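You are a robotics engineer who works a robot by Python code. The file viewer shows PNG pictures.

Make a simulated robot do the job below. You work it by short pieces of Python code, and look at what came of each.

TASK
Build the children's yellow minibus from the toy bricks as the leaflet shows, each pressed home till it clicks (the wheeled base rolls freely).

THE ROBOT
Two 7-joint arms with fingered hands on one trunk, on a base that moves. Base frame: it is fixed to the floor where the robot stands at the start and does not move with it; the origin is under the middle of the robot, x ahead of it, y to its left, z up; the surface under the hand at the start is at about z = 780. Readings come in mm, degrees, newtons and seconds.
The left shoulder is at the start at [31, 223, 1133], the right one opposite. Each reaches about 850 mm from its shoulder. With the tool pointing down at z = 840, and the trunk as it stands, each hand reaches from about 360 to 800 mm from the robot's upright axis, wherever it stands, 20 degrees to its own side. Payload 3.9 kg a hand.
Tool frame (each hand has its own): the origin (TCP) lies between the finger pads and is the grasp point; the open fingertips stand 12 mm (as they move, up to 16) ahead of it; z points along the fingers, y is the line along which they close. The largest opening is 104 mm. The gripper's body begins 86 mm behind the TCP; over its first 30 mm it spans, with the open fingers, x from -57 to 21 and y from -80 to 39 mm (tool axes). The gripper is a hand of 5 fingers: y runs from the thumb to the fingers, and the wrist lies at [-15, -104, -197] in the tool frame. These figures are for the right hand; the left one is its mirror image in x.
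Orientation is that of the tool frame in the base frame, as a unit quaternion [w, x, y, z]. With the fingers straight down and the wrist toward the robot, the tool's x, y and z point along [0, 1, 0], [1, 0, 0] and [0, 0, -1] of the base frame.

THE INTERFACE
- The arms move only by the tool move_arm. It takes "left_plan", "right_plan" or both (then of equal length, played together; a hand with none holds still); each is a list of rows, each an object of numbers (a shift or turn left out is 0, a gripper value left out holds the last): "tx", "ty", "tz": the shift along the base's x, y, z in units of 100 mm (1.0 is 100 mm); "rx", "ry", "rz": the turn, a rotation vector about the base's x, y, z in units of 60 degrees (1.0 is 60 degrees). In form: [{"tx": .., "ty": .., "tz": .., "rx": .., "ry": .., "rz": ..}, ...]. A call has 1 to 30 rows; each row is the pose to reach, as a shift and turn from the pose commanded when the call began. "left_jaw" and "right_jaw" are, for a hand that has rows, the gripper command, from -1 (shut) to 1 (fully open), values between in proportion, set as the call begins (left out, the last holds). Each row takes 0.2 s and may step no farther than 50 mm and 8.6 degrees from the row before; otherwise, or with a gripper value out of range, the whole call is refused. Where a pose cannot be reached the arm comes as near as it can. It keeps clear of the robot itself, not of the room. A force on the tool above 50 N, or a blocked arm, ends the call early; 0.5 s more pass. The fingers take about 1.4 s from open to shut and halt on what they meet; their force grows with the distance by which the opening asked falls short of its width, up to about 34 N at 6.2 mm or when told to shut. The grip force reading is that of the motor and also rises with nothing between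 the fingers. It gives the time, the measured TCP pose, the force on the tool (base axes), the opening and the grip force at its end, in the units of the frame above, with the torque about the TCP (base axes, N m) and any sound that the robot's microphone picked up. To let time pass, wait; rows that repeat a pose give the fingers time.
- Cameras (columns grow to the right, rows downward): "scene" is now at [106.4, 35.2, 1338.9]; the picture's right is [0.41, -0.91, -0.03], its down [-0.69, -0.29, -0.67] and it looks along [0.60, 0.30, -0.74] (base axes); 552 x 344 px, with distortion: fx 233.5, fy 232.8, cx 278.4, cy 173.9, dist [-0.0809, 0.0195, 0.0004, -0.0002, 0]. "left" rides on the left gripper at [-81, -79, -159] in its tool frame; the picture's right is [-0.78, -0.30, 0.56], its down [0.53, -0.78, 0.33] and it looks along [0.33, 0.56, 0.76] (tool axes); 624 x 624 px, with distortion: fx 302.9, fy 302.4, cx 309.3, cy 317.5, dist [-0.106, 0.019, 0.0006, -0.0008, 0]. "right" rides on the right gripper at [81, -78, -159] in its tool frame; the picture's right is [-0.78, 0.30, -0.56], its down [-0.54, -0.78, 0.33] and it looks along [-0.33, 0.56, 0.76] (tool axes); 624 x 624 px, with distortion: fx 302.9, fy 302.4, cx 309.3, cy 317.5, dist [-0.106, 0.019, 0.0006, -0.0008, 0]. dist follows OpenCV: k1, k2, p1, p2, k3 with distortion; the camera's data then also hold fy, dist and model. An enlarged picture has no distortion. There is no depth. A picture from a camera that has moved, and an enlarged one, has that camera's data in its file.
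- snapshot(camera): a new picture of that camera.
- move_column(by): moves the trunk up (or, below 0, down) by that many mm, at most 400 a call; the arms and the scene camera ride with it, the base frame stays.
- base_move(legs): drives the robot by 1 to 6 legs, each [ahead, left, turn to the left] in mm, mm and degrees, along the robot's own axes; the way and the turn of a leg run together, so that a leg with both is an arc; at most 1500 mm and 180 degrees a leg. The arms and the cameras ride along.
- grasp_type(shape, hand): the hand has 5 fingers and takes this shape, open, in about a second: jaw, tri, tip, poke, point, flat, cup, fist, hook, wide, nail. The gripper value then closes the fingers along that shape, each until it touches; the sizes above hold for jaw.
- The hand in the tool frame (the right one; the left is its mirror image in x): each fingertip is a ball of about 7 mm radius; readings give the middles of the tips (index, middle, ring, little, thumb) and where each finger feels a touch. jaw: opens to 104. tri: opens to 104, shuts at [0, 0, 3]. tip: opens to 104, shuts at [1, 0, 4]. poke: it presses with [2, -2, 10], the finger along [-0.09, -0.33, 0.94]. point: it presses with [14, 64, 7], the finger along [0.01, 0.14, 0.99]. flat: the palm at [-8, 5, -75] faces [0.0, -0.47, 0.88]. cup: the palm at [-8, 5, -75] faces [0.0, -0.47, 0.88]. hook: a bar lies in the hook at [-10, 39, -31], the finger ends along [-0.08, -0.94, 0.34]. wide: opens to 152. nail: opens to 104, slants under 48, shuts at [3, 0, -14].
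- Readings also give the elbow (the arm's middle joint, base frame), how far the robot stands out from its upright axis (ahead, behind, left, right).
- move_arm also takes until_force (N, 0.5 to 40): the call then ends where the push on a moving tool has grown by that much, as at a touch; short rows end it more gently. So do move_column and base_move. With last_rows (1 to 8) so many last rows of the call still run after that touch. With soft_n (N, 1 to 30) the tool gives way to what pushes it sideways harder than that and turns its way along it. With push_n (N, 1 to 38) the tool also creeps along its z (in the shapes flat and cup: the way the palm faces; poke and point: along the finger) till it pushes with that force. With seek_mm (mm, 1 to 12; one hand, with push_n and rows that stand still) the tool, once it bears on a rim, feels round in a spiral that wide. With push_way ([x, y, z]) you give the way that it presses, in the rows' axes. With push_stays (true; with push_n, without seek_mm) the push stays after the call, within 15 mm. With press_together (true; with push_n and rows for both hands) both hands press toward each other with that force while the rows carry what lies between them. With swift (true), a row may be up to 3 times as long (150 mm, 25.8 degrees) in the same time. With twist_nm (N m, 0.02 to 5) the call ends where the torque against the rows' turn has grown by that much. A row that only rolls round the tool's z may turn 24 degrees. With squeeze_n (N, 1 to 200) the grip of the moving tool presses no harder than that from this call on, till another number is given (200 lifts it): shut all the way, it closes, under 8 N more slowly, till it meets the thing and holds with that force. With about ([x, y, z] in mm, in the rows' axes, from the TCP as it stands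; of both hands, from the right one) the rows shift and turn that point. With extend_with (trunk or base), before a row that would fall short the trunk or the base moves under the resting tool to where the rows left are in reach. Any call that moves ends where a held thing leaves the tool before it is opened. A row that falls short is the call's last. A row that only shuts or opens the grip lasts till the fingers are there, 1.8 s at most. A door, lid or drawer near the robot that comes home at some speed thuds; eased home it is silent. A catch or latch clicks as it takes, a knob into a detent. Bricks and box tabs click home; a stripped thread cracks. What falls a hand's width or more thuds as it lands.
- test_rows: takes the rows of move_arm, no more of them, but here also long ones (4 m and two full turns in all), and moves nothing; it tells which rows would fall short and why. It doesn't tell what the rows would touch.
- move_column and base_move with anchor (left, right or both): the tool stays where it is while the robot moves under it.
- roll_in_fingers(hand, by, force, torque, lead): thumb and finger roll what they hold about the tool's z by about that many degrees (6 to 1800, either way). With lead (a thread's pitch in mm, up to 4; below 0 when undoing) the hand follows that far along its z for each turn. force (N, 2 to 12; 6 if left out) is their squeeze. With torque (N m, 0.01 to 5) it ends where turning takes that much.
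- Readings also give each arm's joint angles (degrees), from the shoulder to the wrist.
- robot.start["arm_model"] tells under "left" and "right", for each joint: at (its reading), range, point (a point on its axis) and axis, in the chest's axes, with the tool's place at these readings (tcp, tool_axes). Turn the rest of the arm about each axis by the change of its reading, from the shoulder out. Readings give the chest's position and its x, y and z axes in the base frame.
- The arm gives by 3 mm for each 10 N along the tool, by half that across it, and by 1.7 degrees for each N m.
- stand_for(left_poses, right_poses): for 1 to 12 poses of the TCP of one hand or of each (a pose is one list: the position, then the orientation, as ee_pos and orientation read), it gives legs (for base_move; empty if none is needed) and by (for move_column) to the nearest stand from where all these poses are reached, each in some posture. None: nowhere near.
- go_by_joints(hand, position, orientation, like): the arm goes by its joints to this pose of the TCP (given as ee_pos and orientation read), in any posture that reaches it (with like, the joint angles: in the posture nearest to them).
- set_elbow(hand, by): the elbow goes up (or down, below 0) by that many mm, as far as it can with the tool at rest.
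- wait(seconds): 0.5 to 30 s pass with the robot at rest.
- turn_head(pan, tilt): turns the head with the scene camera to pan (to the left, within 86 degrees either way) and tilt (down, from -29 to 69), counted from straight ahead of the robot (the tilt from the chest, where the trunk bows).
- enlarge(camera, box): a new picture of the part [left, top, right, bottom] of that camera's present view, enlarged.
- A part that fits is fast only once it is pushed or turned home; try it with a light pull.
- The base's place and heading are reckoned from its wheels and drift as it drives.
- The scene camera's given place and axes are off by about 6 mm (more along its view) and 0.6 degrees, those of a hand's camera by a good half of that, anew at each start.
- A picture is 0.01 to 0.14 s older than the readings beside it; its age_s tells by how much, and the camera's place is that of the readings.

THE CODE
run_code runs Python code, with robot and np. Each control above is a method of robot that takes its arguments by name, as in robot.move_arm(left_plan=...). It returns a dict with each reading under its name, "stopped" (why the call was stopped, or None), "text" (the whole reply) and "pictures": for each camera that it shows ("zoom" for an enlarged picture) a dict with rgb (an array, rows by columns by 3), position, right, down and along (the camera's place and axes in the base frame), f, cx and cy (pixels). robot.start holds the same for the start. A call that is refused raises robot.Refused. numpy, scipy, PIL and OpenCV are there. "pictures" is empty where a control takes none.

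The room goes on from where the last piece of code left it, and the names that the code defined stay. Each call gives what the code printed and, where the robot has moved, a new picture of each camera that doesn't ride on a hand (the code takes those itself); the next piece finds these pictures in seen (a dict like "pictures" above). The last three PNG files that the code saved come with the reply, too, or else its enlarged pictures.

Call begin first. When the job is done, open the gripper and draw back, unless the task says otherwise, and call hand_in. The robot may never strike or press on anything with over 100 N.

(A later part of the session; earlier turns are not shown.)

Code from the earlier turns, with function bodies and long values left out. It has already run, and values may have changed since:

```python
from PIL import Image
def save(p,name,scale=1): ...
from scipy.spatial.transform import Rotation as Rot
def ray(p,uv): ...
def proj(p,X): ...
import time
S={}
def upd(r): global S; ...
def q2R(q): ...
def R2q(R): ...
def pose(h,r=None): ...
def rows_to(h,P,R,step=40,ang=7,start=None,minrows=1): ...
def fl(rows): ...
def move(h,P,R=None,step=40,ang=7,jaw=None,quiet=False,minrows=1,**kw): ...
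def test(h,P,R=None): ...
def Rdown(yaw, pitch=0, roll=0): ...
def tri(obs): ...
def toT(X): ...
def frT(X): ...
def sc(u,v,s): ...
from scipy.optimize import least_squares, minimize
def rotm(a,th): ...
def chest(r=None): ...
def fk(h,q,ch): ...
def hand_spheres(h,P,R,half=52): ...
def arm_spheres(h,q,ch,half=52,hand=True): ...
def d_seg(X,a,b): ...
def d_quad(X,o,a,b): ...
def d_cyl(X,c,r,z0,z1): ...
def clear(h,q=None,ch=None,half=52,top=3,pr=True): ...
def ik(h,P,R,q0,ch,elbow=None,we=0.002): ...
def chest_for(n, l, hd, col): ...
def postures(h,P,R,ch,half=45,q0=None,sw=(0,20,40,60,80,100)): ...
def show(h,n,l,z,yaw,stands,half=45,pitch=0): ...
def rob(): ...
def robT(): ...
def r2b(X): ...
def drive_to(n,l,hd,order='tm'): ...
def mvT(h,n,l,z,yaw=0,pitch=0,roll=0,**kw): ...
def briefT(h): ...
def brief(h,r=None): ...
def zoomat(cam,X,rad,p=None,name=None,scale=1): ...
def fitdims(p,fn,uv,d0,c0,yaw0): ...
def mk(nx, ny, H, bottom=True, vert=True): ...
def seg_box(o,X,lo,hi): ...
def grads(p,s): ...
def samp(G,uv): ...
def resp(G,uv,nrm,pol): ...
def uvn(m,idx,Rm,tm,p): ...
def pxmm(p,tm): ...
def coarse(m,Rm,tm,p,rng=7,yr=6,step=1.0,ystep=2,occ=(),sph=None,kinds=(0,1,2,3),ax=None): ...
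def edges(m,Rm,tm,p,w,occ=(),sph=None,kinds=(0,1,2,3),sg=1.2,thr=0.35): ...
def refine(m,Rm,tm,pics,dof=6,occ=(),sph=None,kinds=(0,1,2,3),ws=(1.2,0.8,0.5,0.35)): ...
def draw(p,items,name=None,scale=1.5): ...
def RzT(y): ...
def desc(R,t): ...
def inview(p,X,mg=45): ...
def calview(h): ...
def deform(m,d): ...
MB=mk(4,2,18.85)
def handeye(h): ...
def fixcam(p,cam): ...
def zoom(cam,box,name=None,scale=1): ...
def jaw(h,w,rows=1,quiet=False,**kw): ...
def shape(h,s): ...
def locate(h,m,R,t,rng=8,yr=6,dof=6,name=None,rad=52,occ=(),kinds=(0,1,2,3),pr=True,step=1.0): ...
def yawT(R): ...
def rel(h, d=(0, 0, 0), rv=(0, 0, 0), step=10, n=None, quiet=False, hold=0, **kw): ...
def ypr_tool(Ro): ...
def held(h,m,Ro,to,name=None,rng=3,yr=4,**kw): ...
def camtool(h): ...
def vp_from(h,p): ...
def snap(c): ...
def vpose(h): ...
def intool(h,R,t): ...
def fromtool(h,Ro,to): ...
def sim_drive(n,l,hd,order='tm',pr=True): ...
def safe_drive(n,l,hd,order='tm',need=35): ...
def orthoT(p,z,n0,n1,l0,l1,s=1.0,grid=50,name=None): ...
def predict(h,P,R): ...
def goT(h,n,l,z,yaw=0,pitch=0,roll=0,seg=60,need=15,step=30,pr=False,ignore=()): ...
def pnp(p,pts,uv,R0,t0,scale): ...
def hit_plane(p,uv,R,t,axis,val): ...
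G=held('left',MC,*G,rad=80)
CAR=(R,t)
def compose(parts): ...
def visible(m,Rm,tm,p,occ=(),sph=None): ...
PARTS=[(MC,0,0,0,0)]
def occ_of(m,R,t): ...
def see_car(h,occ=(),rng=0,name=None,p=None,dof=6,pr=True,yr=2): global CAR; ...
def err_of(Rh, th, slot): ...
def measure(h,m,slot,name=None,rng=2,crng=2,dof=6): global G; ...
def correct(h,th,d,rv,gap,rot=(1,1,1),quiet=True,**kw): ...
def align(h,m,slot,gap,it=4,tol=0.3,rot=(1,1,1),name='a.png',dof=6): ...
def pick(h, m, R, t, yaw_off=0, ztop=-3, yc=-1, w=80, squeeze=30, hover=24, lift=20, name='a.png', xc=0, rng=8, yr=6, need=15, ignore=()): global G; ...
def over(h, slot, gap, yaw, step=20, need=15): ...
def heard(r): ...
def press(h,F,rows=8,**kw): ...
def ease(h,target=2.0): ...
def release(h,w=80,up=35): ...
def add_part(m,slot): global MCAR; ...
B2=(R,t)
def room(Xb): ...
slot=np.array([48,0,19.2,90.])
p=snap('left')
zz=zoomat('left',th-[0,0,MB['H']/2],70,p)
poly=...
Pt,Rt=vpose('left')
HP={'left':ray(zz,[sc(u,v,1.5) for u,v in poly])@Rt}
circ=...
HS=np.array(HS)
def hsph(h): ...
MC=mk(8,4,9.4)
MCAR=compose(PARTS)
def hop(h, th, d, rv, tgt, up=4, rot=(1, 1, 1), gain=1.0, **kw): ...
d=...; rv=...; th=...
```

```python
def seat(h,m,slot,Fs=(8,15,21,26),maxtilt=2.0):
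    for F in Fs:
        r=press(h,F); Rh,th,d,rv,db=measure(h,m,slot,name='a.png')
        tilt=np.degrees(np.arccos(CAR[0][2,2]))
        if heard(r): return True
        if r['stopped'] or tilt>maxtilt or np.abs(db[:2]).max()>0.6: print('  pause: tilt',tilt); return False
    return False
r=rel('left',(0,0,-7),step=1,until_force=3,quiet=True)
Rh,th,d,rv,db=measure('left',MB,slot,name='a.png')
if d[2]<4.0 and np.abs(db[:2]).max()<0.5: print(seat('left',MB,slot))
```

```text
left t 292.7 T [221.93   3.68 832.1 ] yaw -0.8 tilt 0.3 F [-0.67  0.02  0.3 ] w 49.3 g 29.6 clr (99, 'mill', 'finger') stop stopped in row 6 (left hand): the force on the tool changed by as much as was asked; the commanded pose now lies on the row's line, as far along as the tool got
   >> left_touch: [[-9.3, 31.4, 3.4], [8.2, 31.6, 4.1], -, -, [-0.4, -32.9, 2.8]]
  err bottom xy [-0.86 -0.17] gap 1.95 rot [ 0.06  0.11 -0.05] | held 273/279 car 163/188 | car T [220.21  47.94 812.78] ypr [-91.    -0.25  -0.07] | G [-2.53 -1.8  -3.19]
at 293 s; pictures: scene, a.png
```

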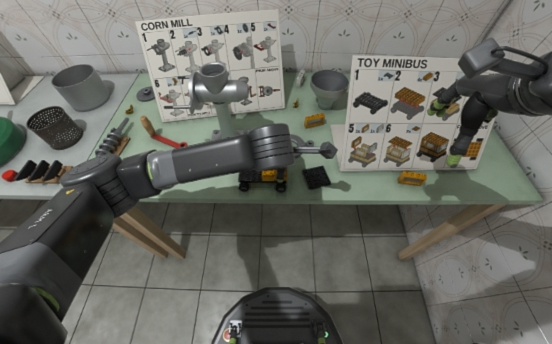

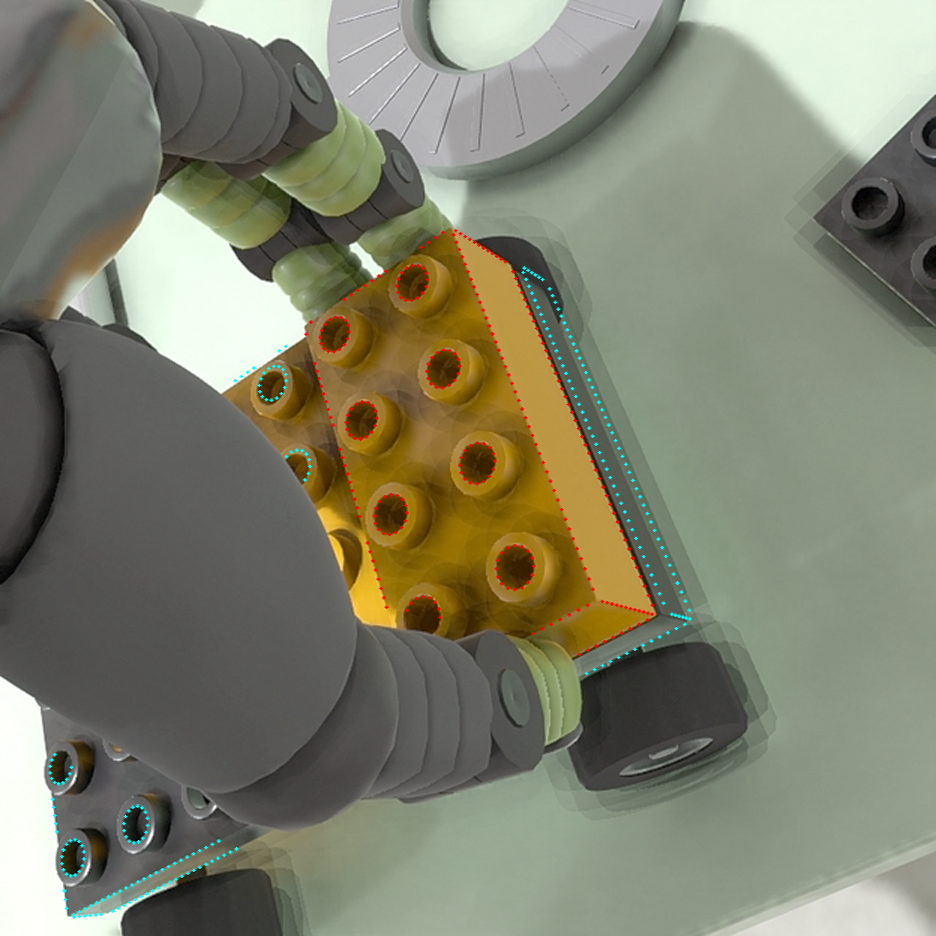

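```python
def see_car(h,occ=(),rng=0,name=None,p=None,dof=6,pr=True,yr=2):
    global CAR
    p=p or snap(h); sph=hsph(h); R,t=CAR; R=RzT(yawT(R)); t=np.r_[t[:2],811.3]
    v=visible(MCAR,R,t,p,occ,sph); X=MCAR['X'][v]; zs=[]; mid=(X[:,0].min()+X[:,0].max())/2
    for half in (X[:,0]<mid,X[:,0]>=mid):
        uv=proj(p,X[half]@R.T+t); lo=uv.min(0); hi=uv.max(0); c=(lo+hi)/2; w=min(max((hi-lo).max()/2+8,52),312); c=np.clip(c,w,624-w)
        zs.append(zoom(h,[int(c[0]-w),int(c[1]-w),int(c[0]-w)+int(2*w),int(c[1]-w)+int(2*w)]))
    starts=[CAR]
    for dz in (0,-1.3,1.3):
        for z in zs: starts.append(coarse(MCAR,R,t+[0,0,dz],z,rng=max(rng,2),yr=yr if rng>2 else 0,occ=occ,sph=sph,step=0.7 if rng<=3 else 1.0)[:2])
    best=None
    for R0,t0 in starts:
        R1,t1,i=refine(MCAR,R0,t0,zs,dof=dof,occ=occ,sph=sph); i['sc']=int((np.abs(i['res'])<0.1).sum())
        if best is None or i['sc']>best[2]['sc']: best=(R1,t1,i)
    R,t,i=best
    if pr: print('  car',desc(R,t),'n',i['n'],'inl',i['inl'],'med',i['med'])
    if name: Image.fromarray(np.hstack([draw(z,[(MCAR,R,t,occ,sph)],None,1.0) for z in zs])).save(name)
    if i['inl']>0.55*i['n'] and i['inl']>80: CAR=(R,t)
    else: print('  CAR FIT DOUBTFUL')
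    return R,t,i
t0=time.time(); Rh,th,d,rv,db=measure('left',MB,slot,name='a.png'); print(time.time()-t0)
if d[2]<4.0 and np.abs(db[:2]).max()<0.5: print(seat('left',MB,slot))
```

```text
err bottom xy [ 0.7  -0.62] gap 3.67 rot [ 0.07 -0.05 -0.14] | held 270/277 car 184/207 | car T [220.65  49.5  811.15] ypr [-90.92  -0.11  -0.03] | G [-2.53 -1.8  -3.17]
7.494605541229248
at 293 s; pictures: a.png
```

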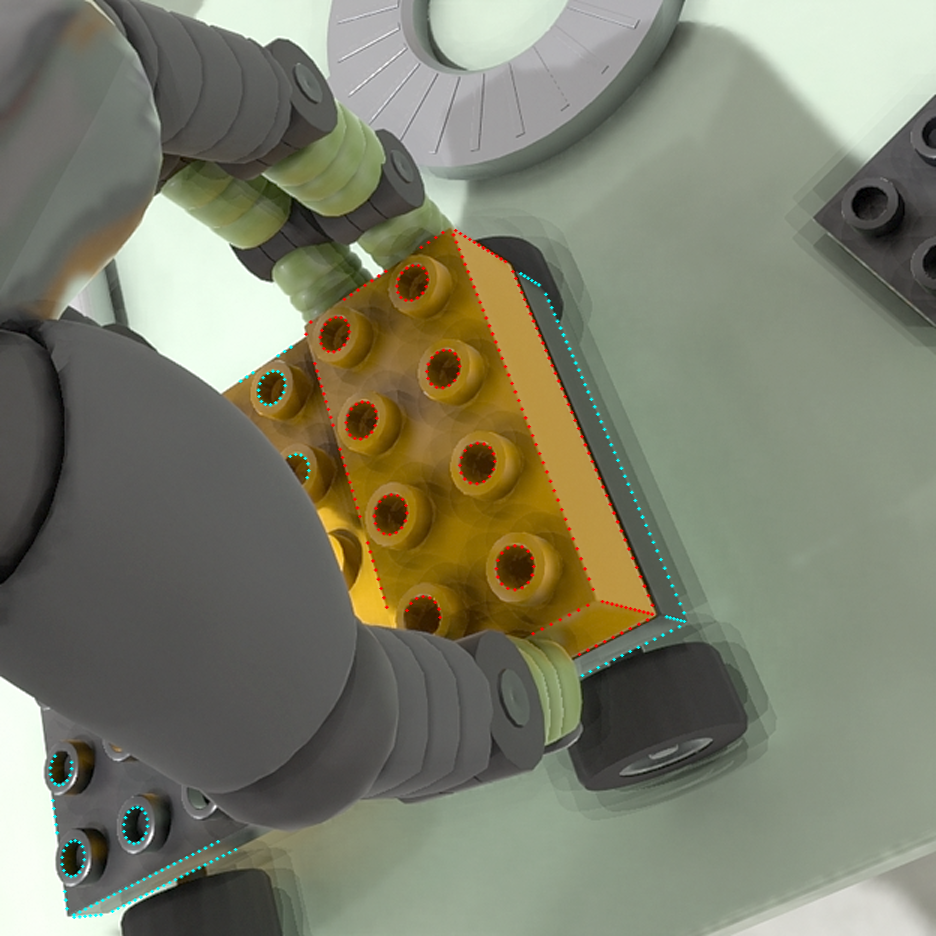

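```python
def arm_gap():
    C1,r1,n1=arm_spheres('left',S['left_joint angles'],chest(),S['left_grip_width']/2); C2,r2,n2=arm_spheres('right',S['right_joint angles'],chest(),S['right_grip_width']/2)
    D=np.linalg.norm(C1[:,None]-C2[None],axis=2)-r1[:,None]-r2[None]; i,j=np.unravel_index(D.argmin(),D.shape); return round(D.min()),n1[i],n2[j]
goT('right',150,-240,930,30); goT('right',160,-190,860,60); print(arm_gap())
pr_=snap('right'); save(pr_,'b.png')
z2=zoomat('right',CAR[1]+CAR[0]@[35,0,5],55,pr_,'a.png',1.5)
```

```text
right t 296.2 T [ 149.84 -237.54  931.7 ] yaw 30.1 tilt 0.2 F [-0.2   0.68  0.  ] w 102.1 g 0.0 clr (86, 'leaf', 'finger') stop None
   >> left_touch: [[-10.5, 30.9, 3.7], [8.6, 30.7, 3.7], -, -, [-0.9, -32.5, 3.2]]
right t 300.4 T [ 154.52 -205.67  884.6 ] yaw 50.5 tilt 0.2 F [ 0.05 -0.94  0.3 ] w 102.1 g 0.1 clr (64, 'leaf', 'finger') stop None
   >> left_touch: [[-8.0, 31.1, 4.6], [8.6, 29.5, 3.6], -, -, [-2.9, -33.6, 2.5]] | right hand out of reach, approached as far as the arm can: row 2 (row 2: joint 3, 7 at its end (1 is at the shoulder); short by 14.0 mm and 5.0 degrees)
(68, 'cam', 'finger')
at 300 s; pictures: scene, b.png, a.png
```

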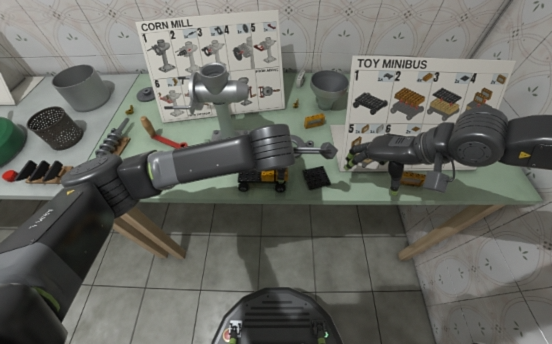

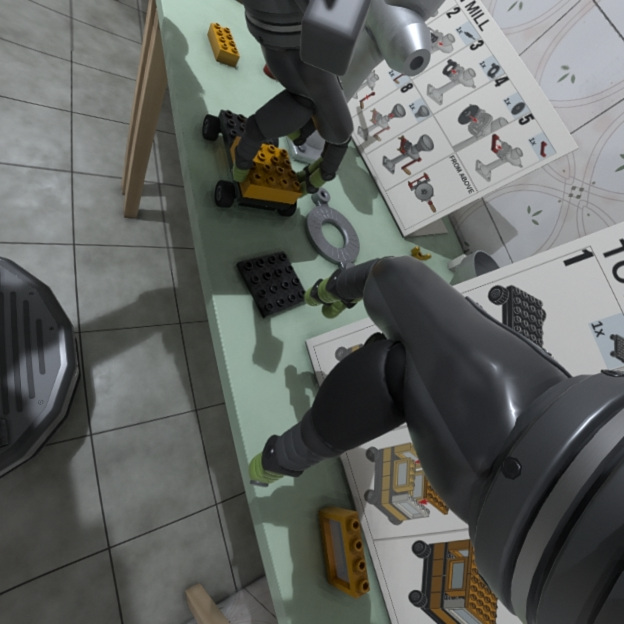

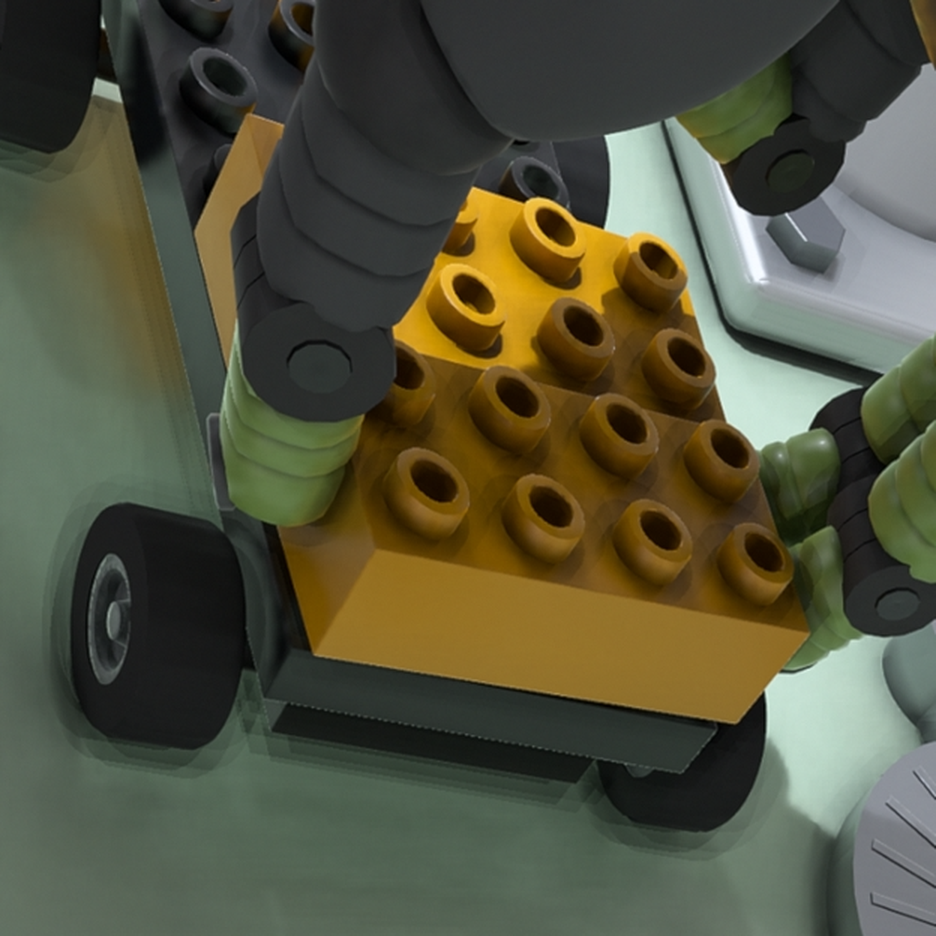

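```python
def other(h): return 'left' if h=='right' else 'right'
def hand_occ(h):
    C,r=hsph(h); P,R=vpose(h); C2,r2=hand_spheres(h,P,R,30); return np.r_[C,C2[:9]],np.r_[r*1.1,r2[:9]]
_hsph=hsph
EXTRA={}
def hsph(h):
    C,r=_hsph(h)
    if h in EXTRA: C=np.r_[C,EXTRA[h][0]]; r=np.r_[r,EXTRA[h][1]]
    return C,r
def measure_by(o,h,m,slot,name=None,rng=5):
    # observer o looks at the part held by h
    global CAR
    EXTRA.clear(); e=hand_occ(h); EXTRA[o]=e; car0=CAR
    Rh,th,i,z=locate(o,m,*fromtool(h,*G),rng=rng,yr=2,pr=False); occ=[occ_of(m,Rh,th)]
    Rc_,tc_,ic=see_car(o,occ,rng=rng,pr=False)
    d,rv=err_of(Rh,th,slot); db=d+np.cross(np.radians(rv),[0,0,-m['H']])
    print('  OBS err bottom xy %s gap %.2f rot %s | held %d/%d car %d/%d | car %s'%(db[:2],d[2],rv,i['inl'],i['n'],ic['inl'],ic['n'],desc(*CAR)))
    if name:
        zz=zoomat(o,th-[0,0,m['H']/2],60); sph=hsph(o); draw(zz,[(m,Rh,th,(),sph),(MCAR,*CAR,occ,sph)],name,1.5)
    EXTRA.clear(); CAR=car0
    return d,rv,db
Rh,th,d,rv,db=measure('left',MB,slot,name='a.png',crng=4)
measure_by('right','left',MB,slot,'b.png'); print(S['left_force'])
```

```text
err bottom xy [ 2.12 -0.64] gap 3.94 rot [ 0.26 -0.63  2.07] | held 285/290 car 158/174 | car T [220.44  50.04 811.58] ypr [-90.77   0.42  -0.57] | G [-2.87 -1.97 -3.59]
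  OBS err bottom xy [ 3.7  -0.94] gap 4.28 rot [-0.23 -0.34  2.14] | held 242/275 car 416/515 | car T [221.14  50.26 811.27] ypr [-90.66  -0.11  -0.22]
[-0.4, -0.2, 0.7]
at 300 s; pictures: a.png, b.png
```

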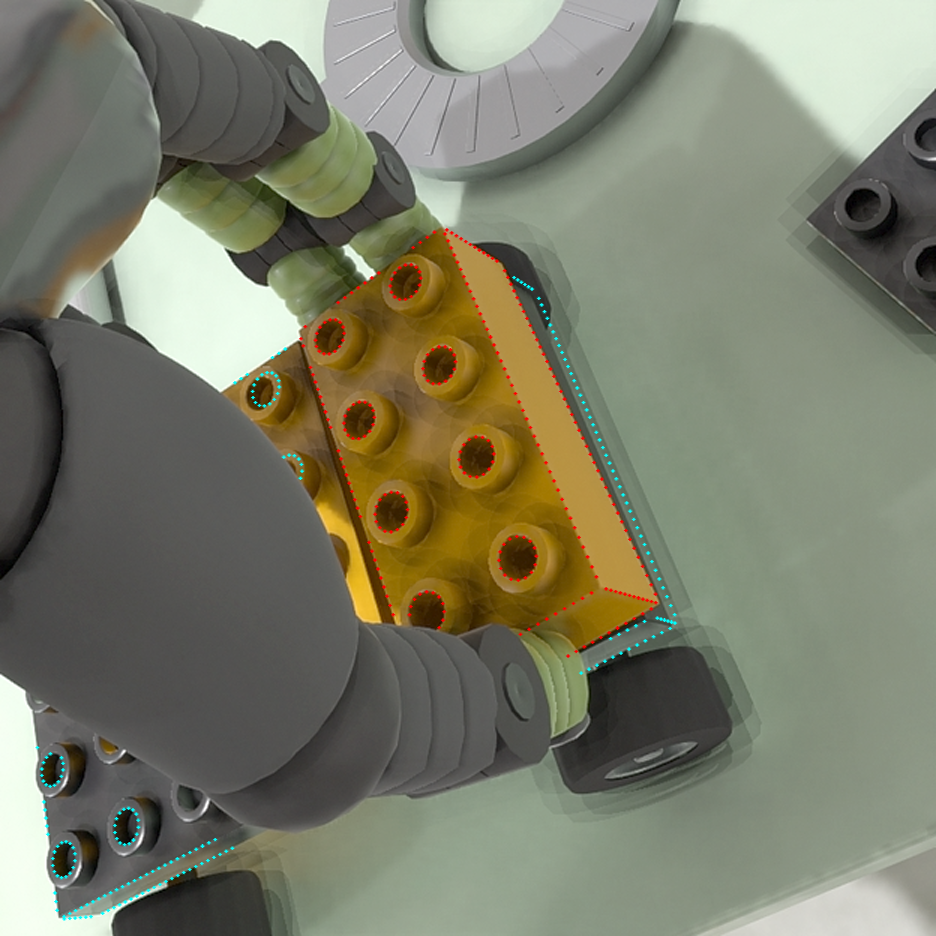

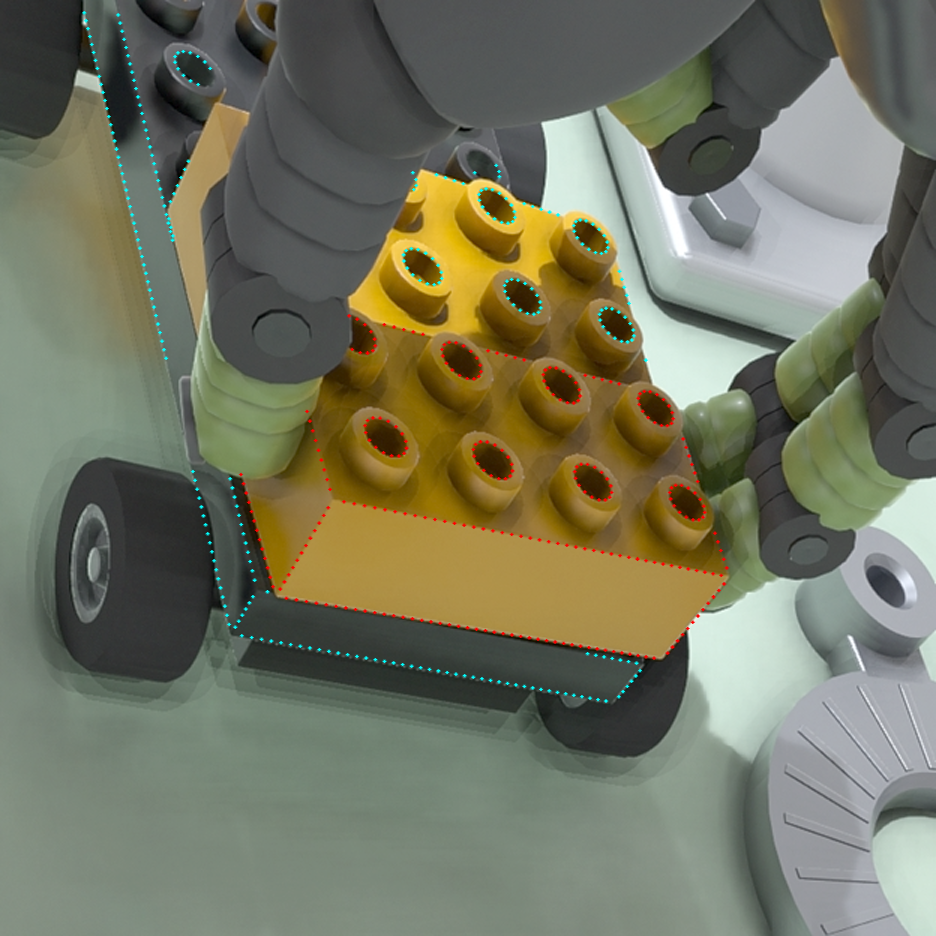

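```python
def car_zooms(h,p,R,t,occ,sph):
    v=visible(MCAR,R,t,p,occ,sph); X=MCAR['X'][v]; zs=[]
    if len(X)<10: return zs
    uv=proj(p,X@R.T+t); groups=[np.ones(len(X),bool)]
    if (uv.max(0)-uv.min(0)).max()>115: mid=(X[:,0].min()+X[:,0].max())/2; groups=[X[:,0]<mid,X[:,0]>=mid]
    for g in groups:
        lo=uv[g].min(0); hi=uv[g].max(0); c=(lo+hi)/2; w=min(max((hi-lo).max()/2+8,52),312); c=np.clip(c,w,624-w)
        zs.append(zoom(h,[int(c[0]-w),int(c[1]-w),int(c[0]-w)+int(2*w),int(c[1]-w)+int(2*w)]))
    return zs
def joint(m,views,Rr,tr,ws=(0.9,0.6,0.4,0.3)):
    # views: dict(H=(R,t), zh=[..], zc=[..], sph); car pose = H o (Rr,tr)
    Hs=[v['H'] for v in views]
    for w in ws:
        E=[]
        for v,(R,t) in zip(views,Hs):
            Rc_,tc_=R@Rr,R@tr+t; occ=[occ_of(m,R,t)]; occh=[(Rc_,tc_,lo,hi) for lo,hi in MCAR['boxes']]
            E.append([(0,z,edges(m,R,t,z,w,occh,v['sph'])) for z in v['zh']]+[(1,z,edges(MCAR,Rc_,tc_,z,w,occ,v['sph'])) for z in v['zc']])
        def unpack(x):
            return Rot.from_rotvec(x[3:6]/40).as_matrix()@Rr,Rot.from_rotvec(x[3:6]/40).as_matrix()@tr+x[:3],[(Rot.from_rotvec(x[9+6*j:12+6*j]/40).as_matrix()@R,t+x[6+6*j:9+6*j]) for j,(R,t) in enumerate(Hs)]
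        def f(x):
            R2,t2,H=unpack(x); o=[]
            for (R,t),e in zip(H,E):
                for k,z,(i,u,n) in e:
                    if len(i)==0: continue
                    X=m['X'][i] if k==0 else MCAR['X'][i]@R2.T+t2
                    o.append(((proj(z,X@R.T+t)-u)*n).sum(1)/pxmm(z,t))
            return np.concatenate(o)
        s=least_squares(f,np.zeros(6+6*len(views)),loss='cauchy',f_scale=w*0.25,max_nfev=12); Rr,tr,Hs=unpack(s.x)
    cnt=[]; a=0
    for e in E:
        c=[[0,0],[0,0]]
        for k,z,(i,u,n) in e: c[k][0]+=int((np.abs(s.fun[a:a+len(i)])<0.15).sum()); c[k][1]+=len(i); a+=len(i)
        cnt.append(c)
    return Rr,tr,Hs,cnt,int((np.abs(s.fun)<0.1).sum())
def measure2(h,m,slot,name=None,rng=3,obs=True):
    global G,CAR
    views=[]; rels=[]
    for c in ([h,other(h)] if obs else [h]):
        EXTRA.clear()
        if c!=h: e=hand_occ(h); EXTRA[c]=e
        p=snap(c); sph=hsph(c); R0,t0=fromtool(h,*G); z=zoomat(c,t0-R0@[0,0,m['H']/2-2],52,p); best=None
        for dz in ((0,) if c==h else (0,-1.5,1.5)):
            R,t,_=coarse(m,R0,t0+[0,0,dz],z,rng=2 if c==h else 4,yr=2,sph=sph,step=0.8); R,t,i=refine(m,R,t,[z],sph=sph); sc_=(np.abs(i['res'])<0.1).sum()
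            if best is None or sc_>best[0]: best=(sc_,R,t)
        _,R,t=best
        if c==h: G=intool(h,R,t)
        occ=[occ_of(m,R,t)]; Rc_,tc_=RzT(yawT(CAR[0])),np.r_[CAR[1][:2],811.3]; zs=car_zooms(c,p,Rc_,tc_,occ,sph); best=None
        starts=[CAR]+[coarse(MCAR,Rc_,tc_+[0,0,dz],zz,rng=rng,yr=0 if rng<=3 else 2,occ=occ,sph=sph,step=0.75 if rng<=3 else 1.0)[:2] for dz in (0,-1.3,1.3) for zz in zs]
        for R1,t1 in starts:
            R1,t1,i=refine(MCAR,R1,t1,zs,occ=occ,sph=sph,ws=(1.0,0.6,0.35)); sc_=(np.abs(i['res'])<0.1).sum()
            if best is None or sc_>best[0]: best=(sc_,R1,t1)
        rels.append((R.T@best[1],R.T@(best[2]-t))); views.append(dict(H=(R,t),zh=[z],zc=zs,sph=sph,c=c,p=p))
    EXTRA.clear()
    Rr,tr,Hs,cnt,_=max([joint(m,views,*r_) for r_ in rels],key=lambda x:x[4])
    Rh,th=Hs[0]; G=intool(h,Rh,th); CAR=(Rh@Rr,Rh@tr+th)
    d,rv=err_of(Rh,th,slot); db=d+np.cross(np.radians(rv),[0,0,-m['H']])
    print('  err bottom xy %s gap %.2f rot %s | %s | car %s | G %s'%(db[:2],d[2],rv,cnt,desc(*CAR),G[1]))
    if name:
        ims=[]
        for v,(R,t) in zip(views,Hs):
            zz=zoomat(v['c'],t-[0,0,m['H']/2],62,v['p']); ims.append(draw(zz,[(m,R,t,(),v['sph']),(MCAR,R@Rr,R@tr+t,[occ_of(m,R,t)],v['sph'])],None,1.2))
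        Image.fromarray(np.hstack(ims)).save(name)
    return Rh,th,d,rv,db
t0=time.time(); Rh,th,d,rv,db=measure2('left',MB,slot); print(time.time()-t0)
for k in range(4):
    hop('left',th,d,rv,[0.3,0,6.0],up=3,gain=0.85,until_force=3)
    Rh,th,d,rv,db=measure2('left',MB,slot,name='a.png')
    if abs(db[0]-0.2)<0.4 and abs(db[1])<0.4 and abs(rv[2])<0.6: break
```

```text
err bottom xy [ 3.32 -0.66] gap 3.98 rot [-0.23 -0.19  2.14] | [[[276, 290], [173, 185]], [[244, 276], [234, 301]]] | car T [220.67  51.2  811.04] ypr [-90.88  -0.08  -0.02] | G [-2.85 -1.94 -3.53]
12.831562042236328
  err bottom xy [ 1.08 -0.12] gap 5.85 rot [ 0.11 -0.48 -0.97] | [[[266, 280], [236, 244]], [[223, 266], [292, 359]]] | car T [222.11  51.51 811.59] ypr [-90.96  -0.23  -0.06] | G [-1.95 -1.94 -3.44]
  err bottom xy [ 0.9  -0.42] gap 5.43 rot [-0.15 -0.22 -2.38] | [[[263, 270], [223, 234]], [[228, 265], [281, 342]]] | car T [221.56  54.26 811.  ] ypr [-90.95  -0.12  -0.09] | G [-1.14 -1.84 -3.48]
  err bottom xy [1.83 0.32] gap 6.32 rot [-0.16 -0.09  1.63] | [[[270, 281], [198, 213]], [[238, 271], [276, 341]]] | car T [221.75  54.13 811.42] ypr [-90.91  -0.06   0.02] | G [-2.14 -1.92 -3.43]
  err bottom xy [ 0.21 -0.35] gap 6.07 rot [-0.23  0.16  0.11] | [[[258, 282], [228, 239]], [[225, 271], [258, 327]]] | car T [221.86  54.   811.25] ypr [-90.97  -0.15  -0.1 ] | G [-2.11 -1.96 -3.49]
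at 305 s; pictures: scene, a.png
```

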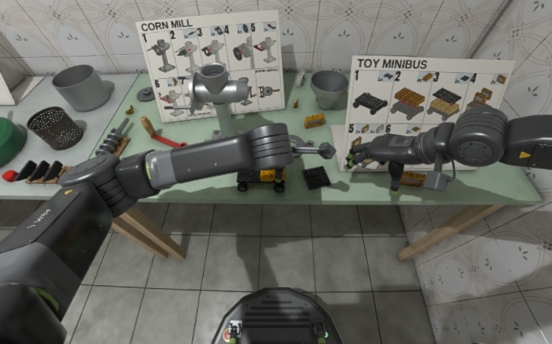

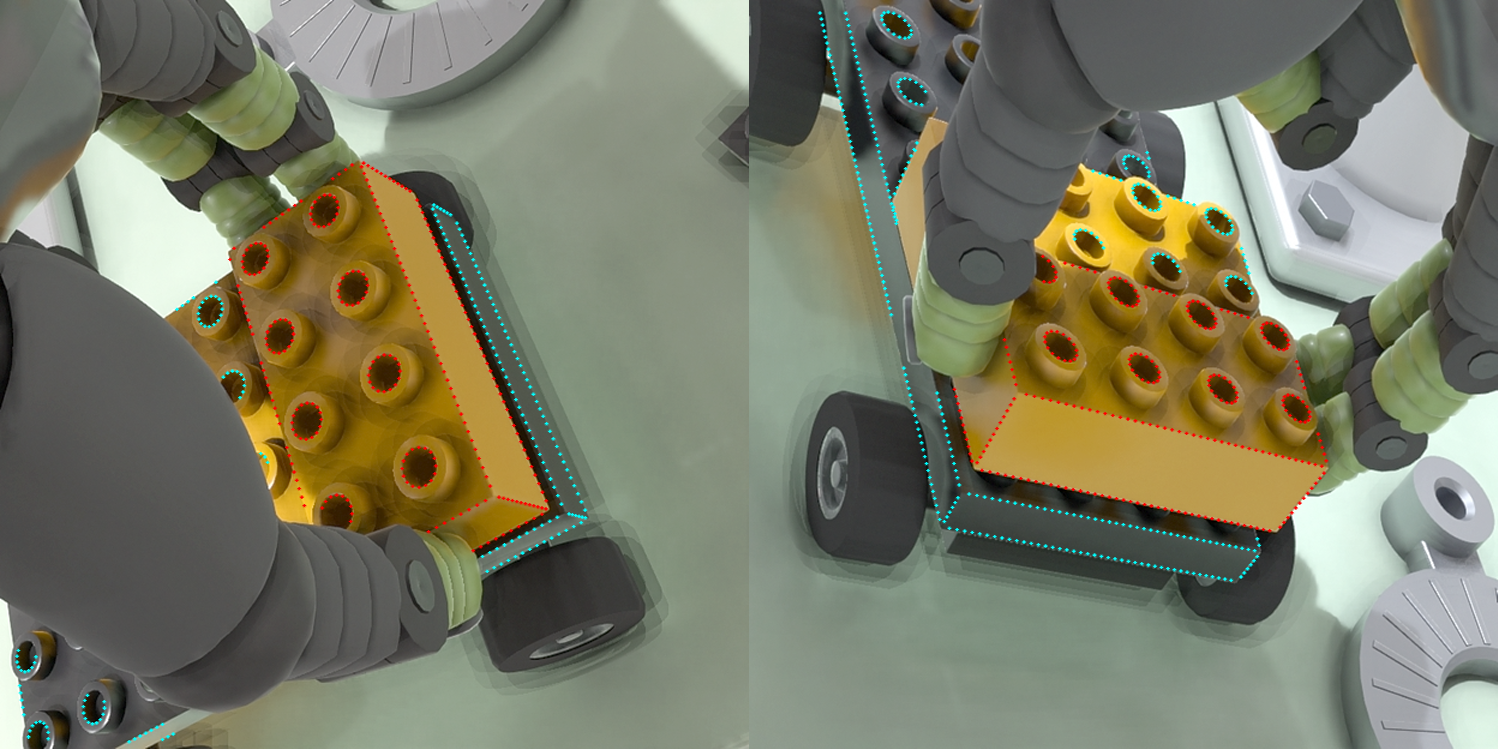

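```python
def seat(h,m,slot,Fs=(8,15,21,26),maxtilt=2.0,obs=True,rows=8):
    for F in Fs:
        r=press(h,F,rows); Rh,th,d,rv,db=measure2(h,m,slot,name='a.png',obs=obs)
        tilt=np.degrees(np.arccos(CAR[0][2,2]))
        if heard(r): return True
        if r['stopped'] or tilt>maxtilt or np.abs(db[:2]).max()>0.6: print('  pause: tilt',tilt); return False
    return False
r=rel('left',(0,0,-6),step=1,until_force=3,quiet=True)
Rh,th,d,rv,db=measure2('left',MB,slot,name='a.png')
if d[2]<4.0 and np.abs(db[:2]).max()<0.5: print(seat('left',MB,slot))
```

```text
left t 306.4 T [223.21   7.88 832.5 ] yaw -1.2 tilt 1.1 F [-0.41 -1.37  1.4 ] w 48.2 g 29.7 clr (98, 'mill', 'finger') stop stopped in row 5 (left hand): the force on the tool changed by as much as was asked; the commanded pose now lies on the row's line, as far along as the tool got
   >> left_touch: [[-8.5, 30.3, 3.6], [9.0, 31.5, 4.1], -, -, [0.0, -32.8, 3.0]]
  err bottom xy [0.59 0.47] gap 3.85 rot [-0.17  0.3  -0.92] | [[[258, 273], [229, 235]], [[227, 265], [280, 349]]] | car T [221.68  54.48 810.98] ypr [-90.97  -0.19   0.04] | G [-1.48 -1.94 -3.53]
at 306 s; pictures: scene, a.png
```

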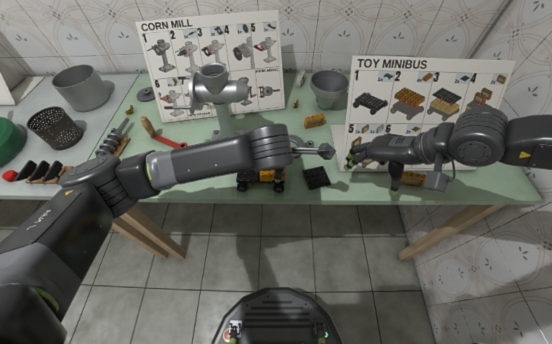

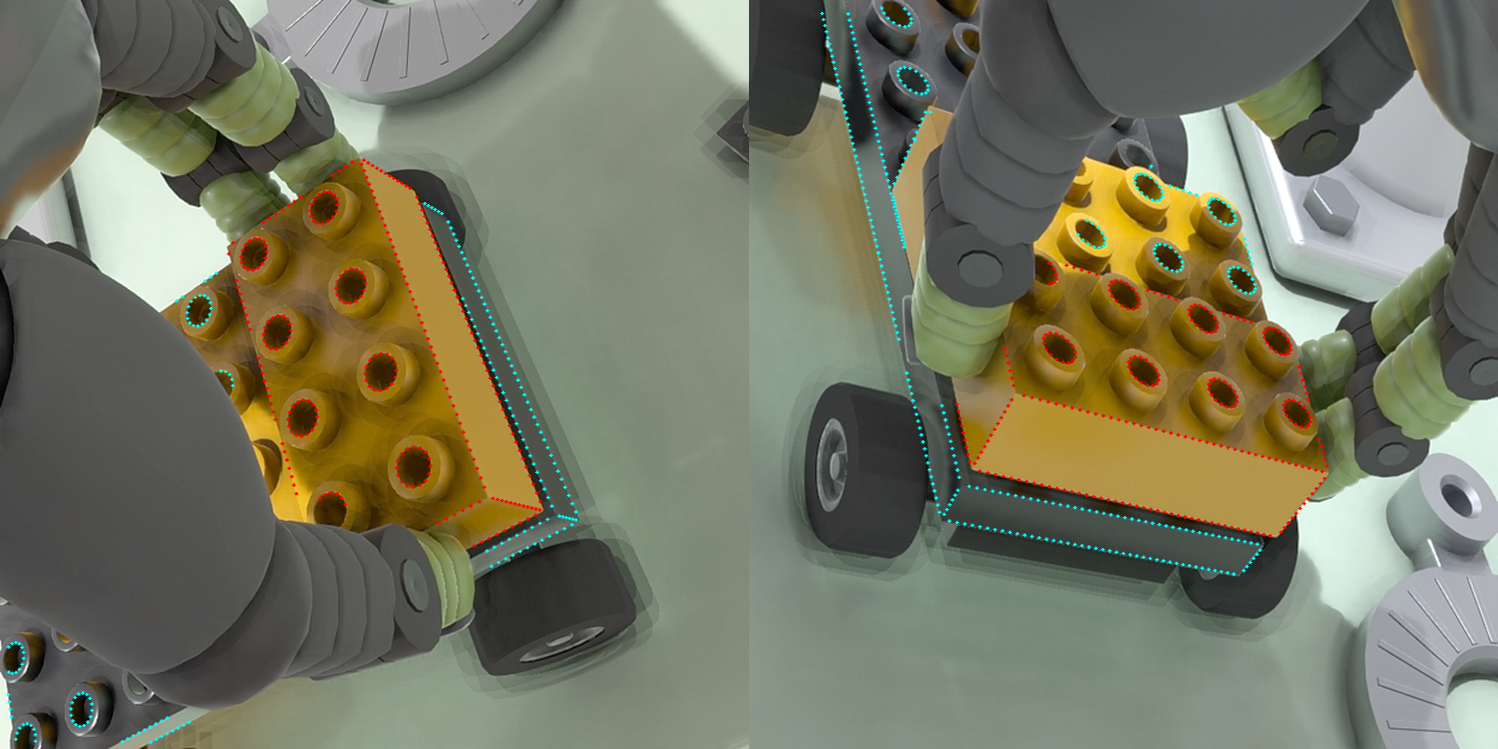

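```python
def nudge(h,th,d,rv,F=4,gain=1.2,rows=5):
    R,t=CAR; P,_=vpose(h); w=-(R@np.array([0,0,rv[2]]))*gain; D=-R@np.r_[d[:2],0]*gain
    rr=[dict(tx=D[0]/100*k/rows,ty=D[1]/100*k/rows,tz=0,rx=w[0]/60*k/rows,ry=w[1]/60*k/rows,rz=w[2]/60*k/rows) for k in range(1,rows+1)]
    r=upd(robot.move_arm(**{h+'_plan':fl(rr+[rr[-1]]*2)},push_n=F)); print('  nudge F',toT(r[h+'_force']),r['stopped'],heard(r)); return r
nudge('left',th,db,rv,F=4)
Rh,th,d,rv,db=measure2('left',MB,slot,name='a.png')
```

```text
nudge F [0.05 0.09 4.6 ] None []
  err bottom xy [-0.17  0.15] gap 3.04 rot [ 0.09 -0.17  0.12] | [[[260, 273], [225, 233]], [[230, 260], [302, 353]]] | car T [222.68  53.92 812.49] ypr [-91.62  -0.13  -0.01] | G [-1.17 -1.89 -3.76]
at 308 s; pictures: scene, a.png
```

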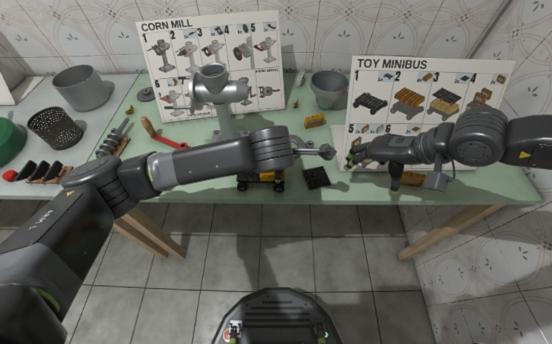

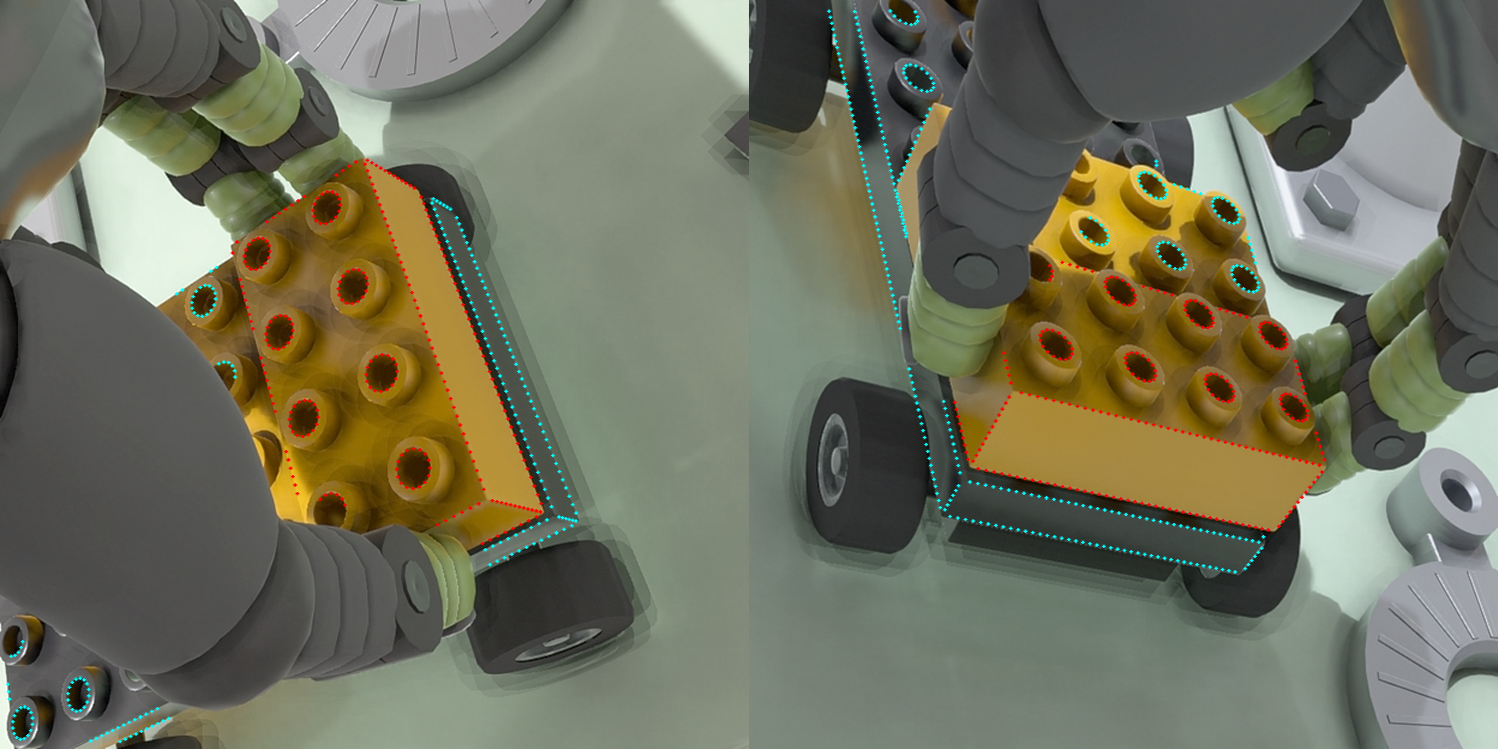

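```python
ok=seat('left',MB,slot,Fs=(12,20,26,30)); print(ok)
```

```text
press 12 F [-0.2   0.01  9.9 ] tq [-0.03  0.07 -0.11] stop None []
  err bottom xy [-0.16  0.15] gap 2.72 rot [ 0.28 -0.61  0.2 ] | [[[261, 275], [224, 242]], [[234, 267], [284, 335]]] | car T [221.58  54.85 811.46] ypr [-91.23  -0.09  -0.11] | G [-1.51 -2.08 -4.22]
  press 20 F [-0.8  -0.06 16.87] tq [ 0.01  0.16 -0.08] stop None []
  err bottom xy [-0.38  0.37] gap -0.11 rot [ 0.6  -0.18  0.12] | [[[269, 272], [176, 191]], [[243, 257], [240, 295]]] | car T [221.26  51.94 811.63] ypr [-91.06   0.05   0.08] | G [-0.94 -2.42 -4.69]
  press 26 F [-1.27  0.15 24.16] tq [-0.02  0.19 -0.05] stop None ['heard: click']
  err bottom xy [-0.53  0.52] gap -0.66 rot [ 0.16  0.03 -0.06] | [[[217, 221], [187, 205]], [[206, 214], [266, 336]]] | car T [222.72  52.86 811.13] ypr [-91.04   0.07   0.15] | G [-0.83 -2.43 -5.68]
True
at 314 s; pictures: scene, a.png
```

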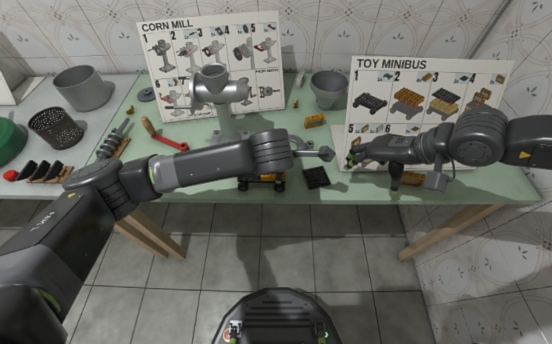

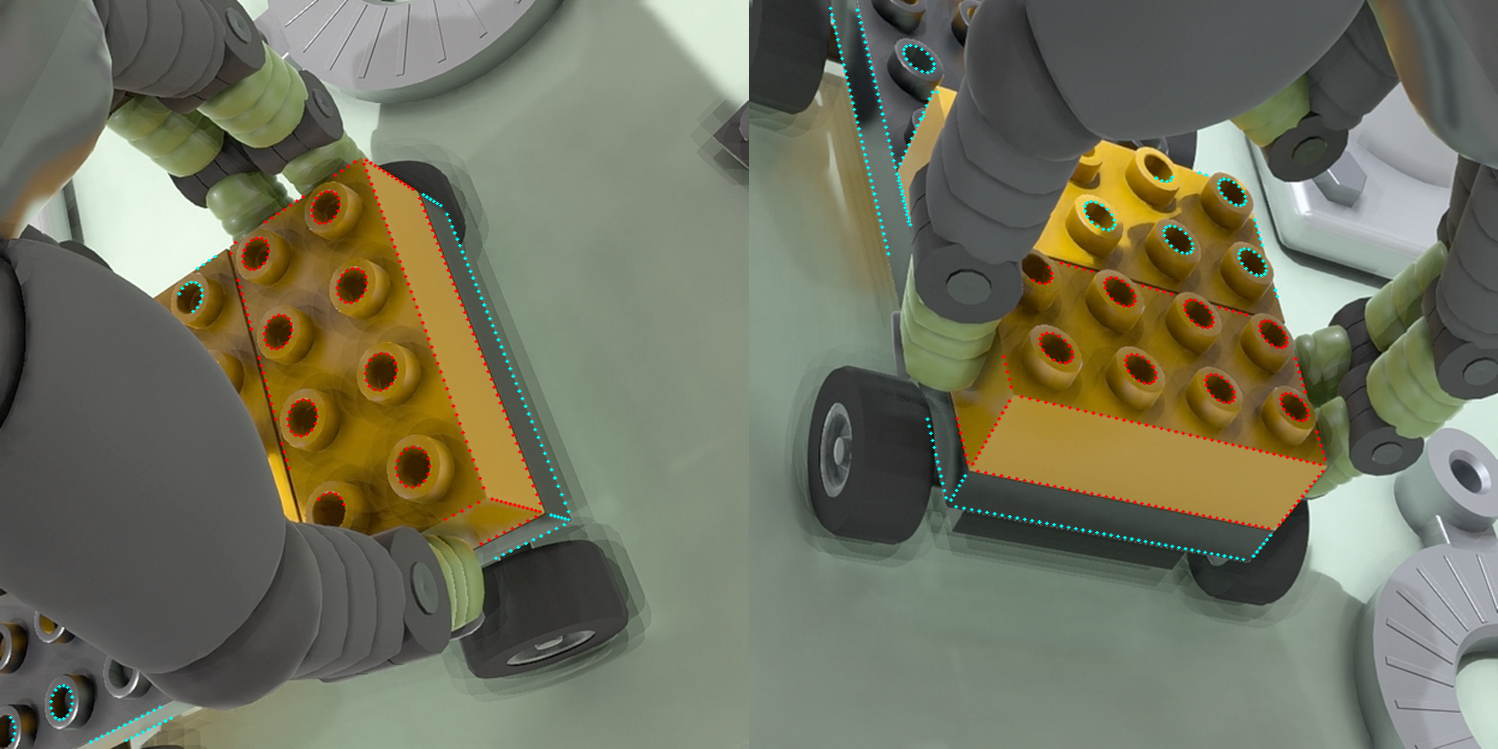

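```python
release('left'); add_part(MB,slot)
goT('left',200,110,880,0)
R,t,i=see_car('left',rng=5,name='b.png')
# residuals by kind for the deck
p=snap('left'); sph=hsph('left'); zs=car_zooms('left',p,R,t,(),sph)
for Hd in (9.0,9.4,9.6,9.8,10.0,10.4):
    mm=compose([(mk(8,4,Hd),0,0,0,0)]+PARTS[1:]); o=[]
    for z in zs:
        ii,u,n=edges(mm,R,t,z,0.6); rr=((proj(z,mm['X'][ii]@R.T+t)-u)*n).sum(1)/pxmm(z,t); o+=list(np.abs(rr[(mm['kind'][ii]==2)&(mm['X'][ii][:,2]<-5)]))
    print(Hd,len(o),np.median(o))
goT('left',170,250,870,-40); goT('left',232,305,850,-86)
pick('left',MB,*B2,ztop=-3)
```

```text
eased to 3.77
[]
left t 320.1 T [222.09   7.92 859.5 ] yaw -0.1 tilt 1.2 F [-0.73  0.74  0.1 ] w 77.9 g 0.1 clr (79, 'mill', 'finger') stop None
left t 321.9 T [201.08 110.52 880.7 ] yaw 0.2 tilt 0.2 F [-0.28  0.95  0.  ] w 77.9 g 0.0 clr (52, 'mill', 'finger') stop None
  car T [221.21  56.26 810.97] ypr [-90.52  -0.07  -0.08] n 1394 inl 1204 med 0.064
9.0 94 0.2144159805160512
9.4 93 0.09082928756382445
9.6 94 0.04336172516769732
9.8 95 0.04815289204550068
10.0 94 0.10278358826484493
10.4 94 0.22547331776111051
left t 325.6 T [169.15 249.41 871.3 ] yaw -39.4 tilt 0.3 F [-0.2  -0.57  0.2 ] w 77.9 g 0.1 clr (59, 'mill', 'finger') stop None
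left t 328.0 T [230.38 304.81 850.5 ] yaw -86.2 tilt 0.3 F [-0.14 -0.26 -0.8 ] w 77.9 g 0.1 clr (17, 'mill', 'hand') stop None
  loc T [236.58 300.79 797.68] ypr [-86.25   0.15  -0.1 ] s 2.75 n 342 inl 322 med 0.038
left t 329.0 T [237.72 300.11 820.  ] yaw -86.1 tilt 0.5 F [ 1.19 -0.54 -0.6 ] w 77.9 g 0.1 clr (28, 'mill', 'hand') stop None
  loc T [236.79 300.75 798.68] ypr [-86.2    0.18  -0.1 ] s 2.90 n 322 inl 293 med 0.041
  before grip [ 0.95  0.6  -4.02]
left t 332.2 T [235.21 302.17 795.8 ] yaw -86.0 tilt 0.2 F [0.68 0.2  0.6 ] w 50.3 g 30.0 clr (45, 'mill', 'hand') stop None
   >> left_mean force: [-0.06, -0.02, 0.33] | left_touch: [[-7.8, 32.4, 3.3], [9.4, 33.4, 4.1], -, -, [0.3, -31.4, 3.4]] | right_mean force: [0.11, 0.13, -0.06]
  held: t [ 0.03  0.04 -3.51] ypr [-0.5  -0.19 -0.2 ] n 269 inl 228 med 0.043
  held: t [ 0.    0.1  -3.31] ypr [-0.38 -0.39  0.33] n 269 inl 231 med 0.041
at 333 s; pictures: scene, b.png, a.png
```

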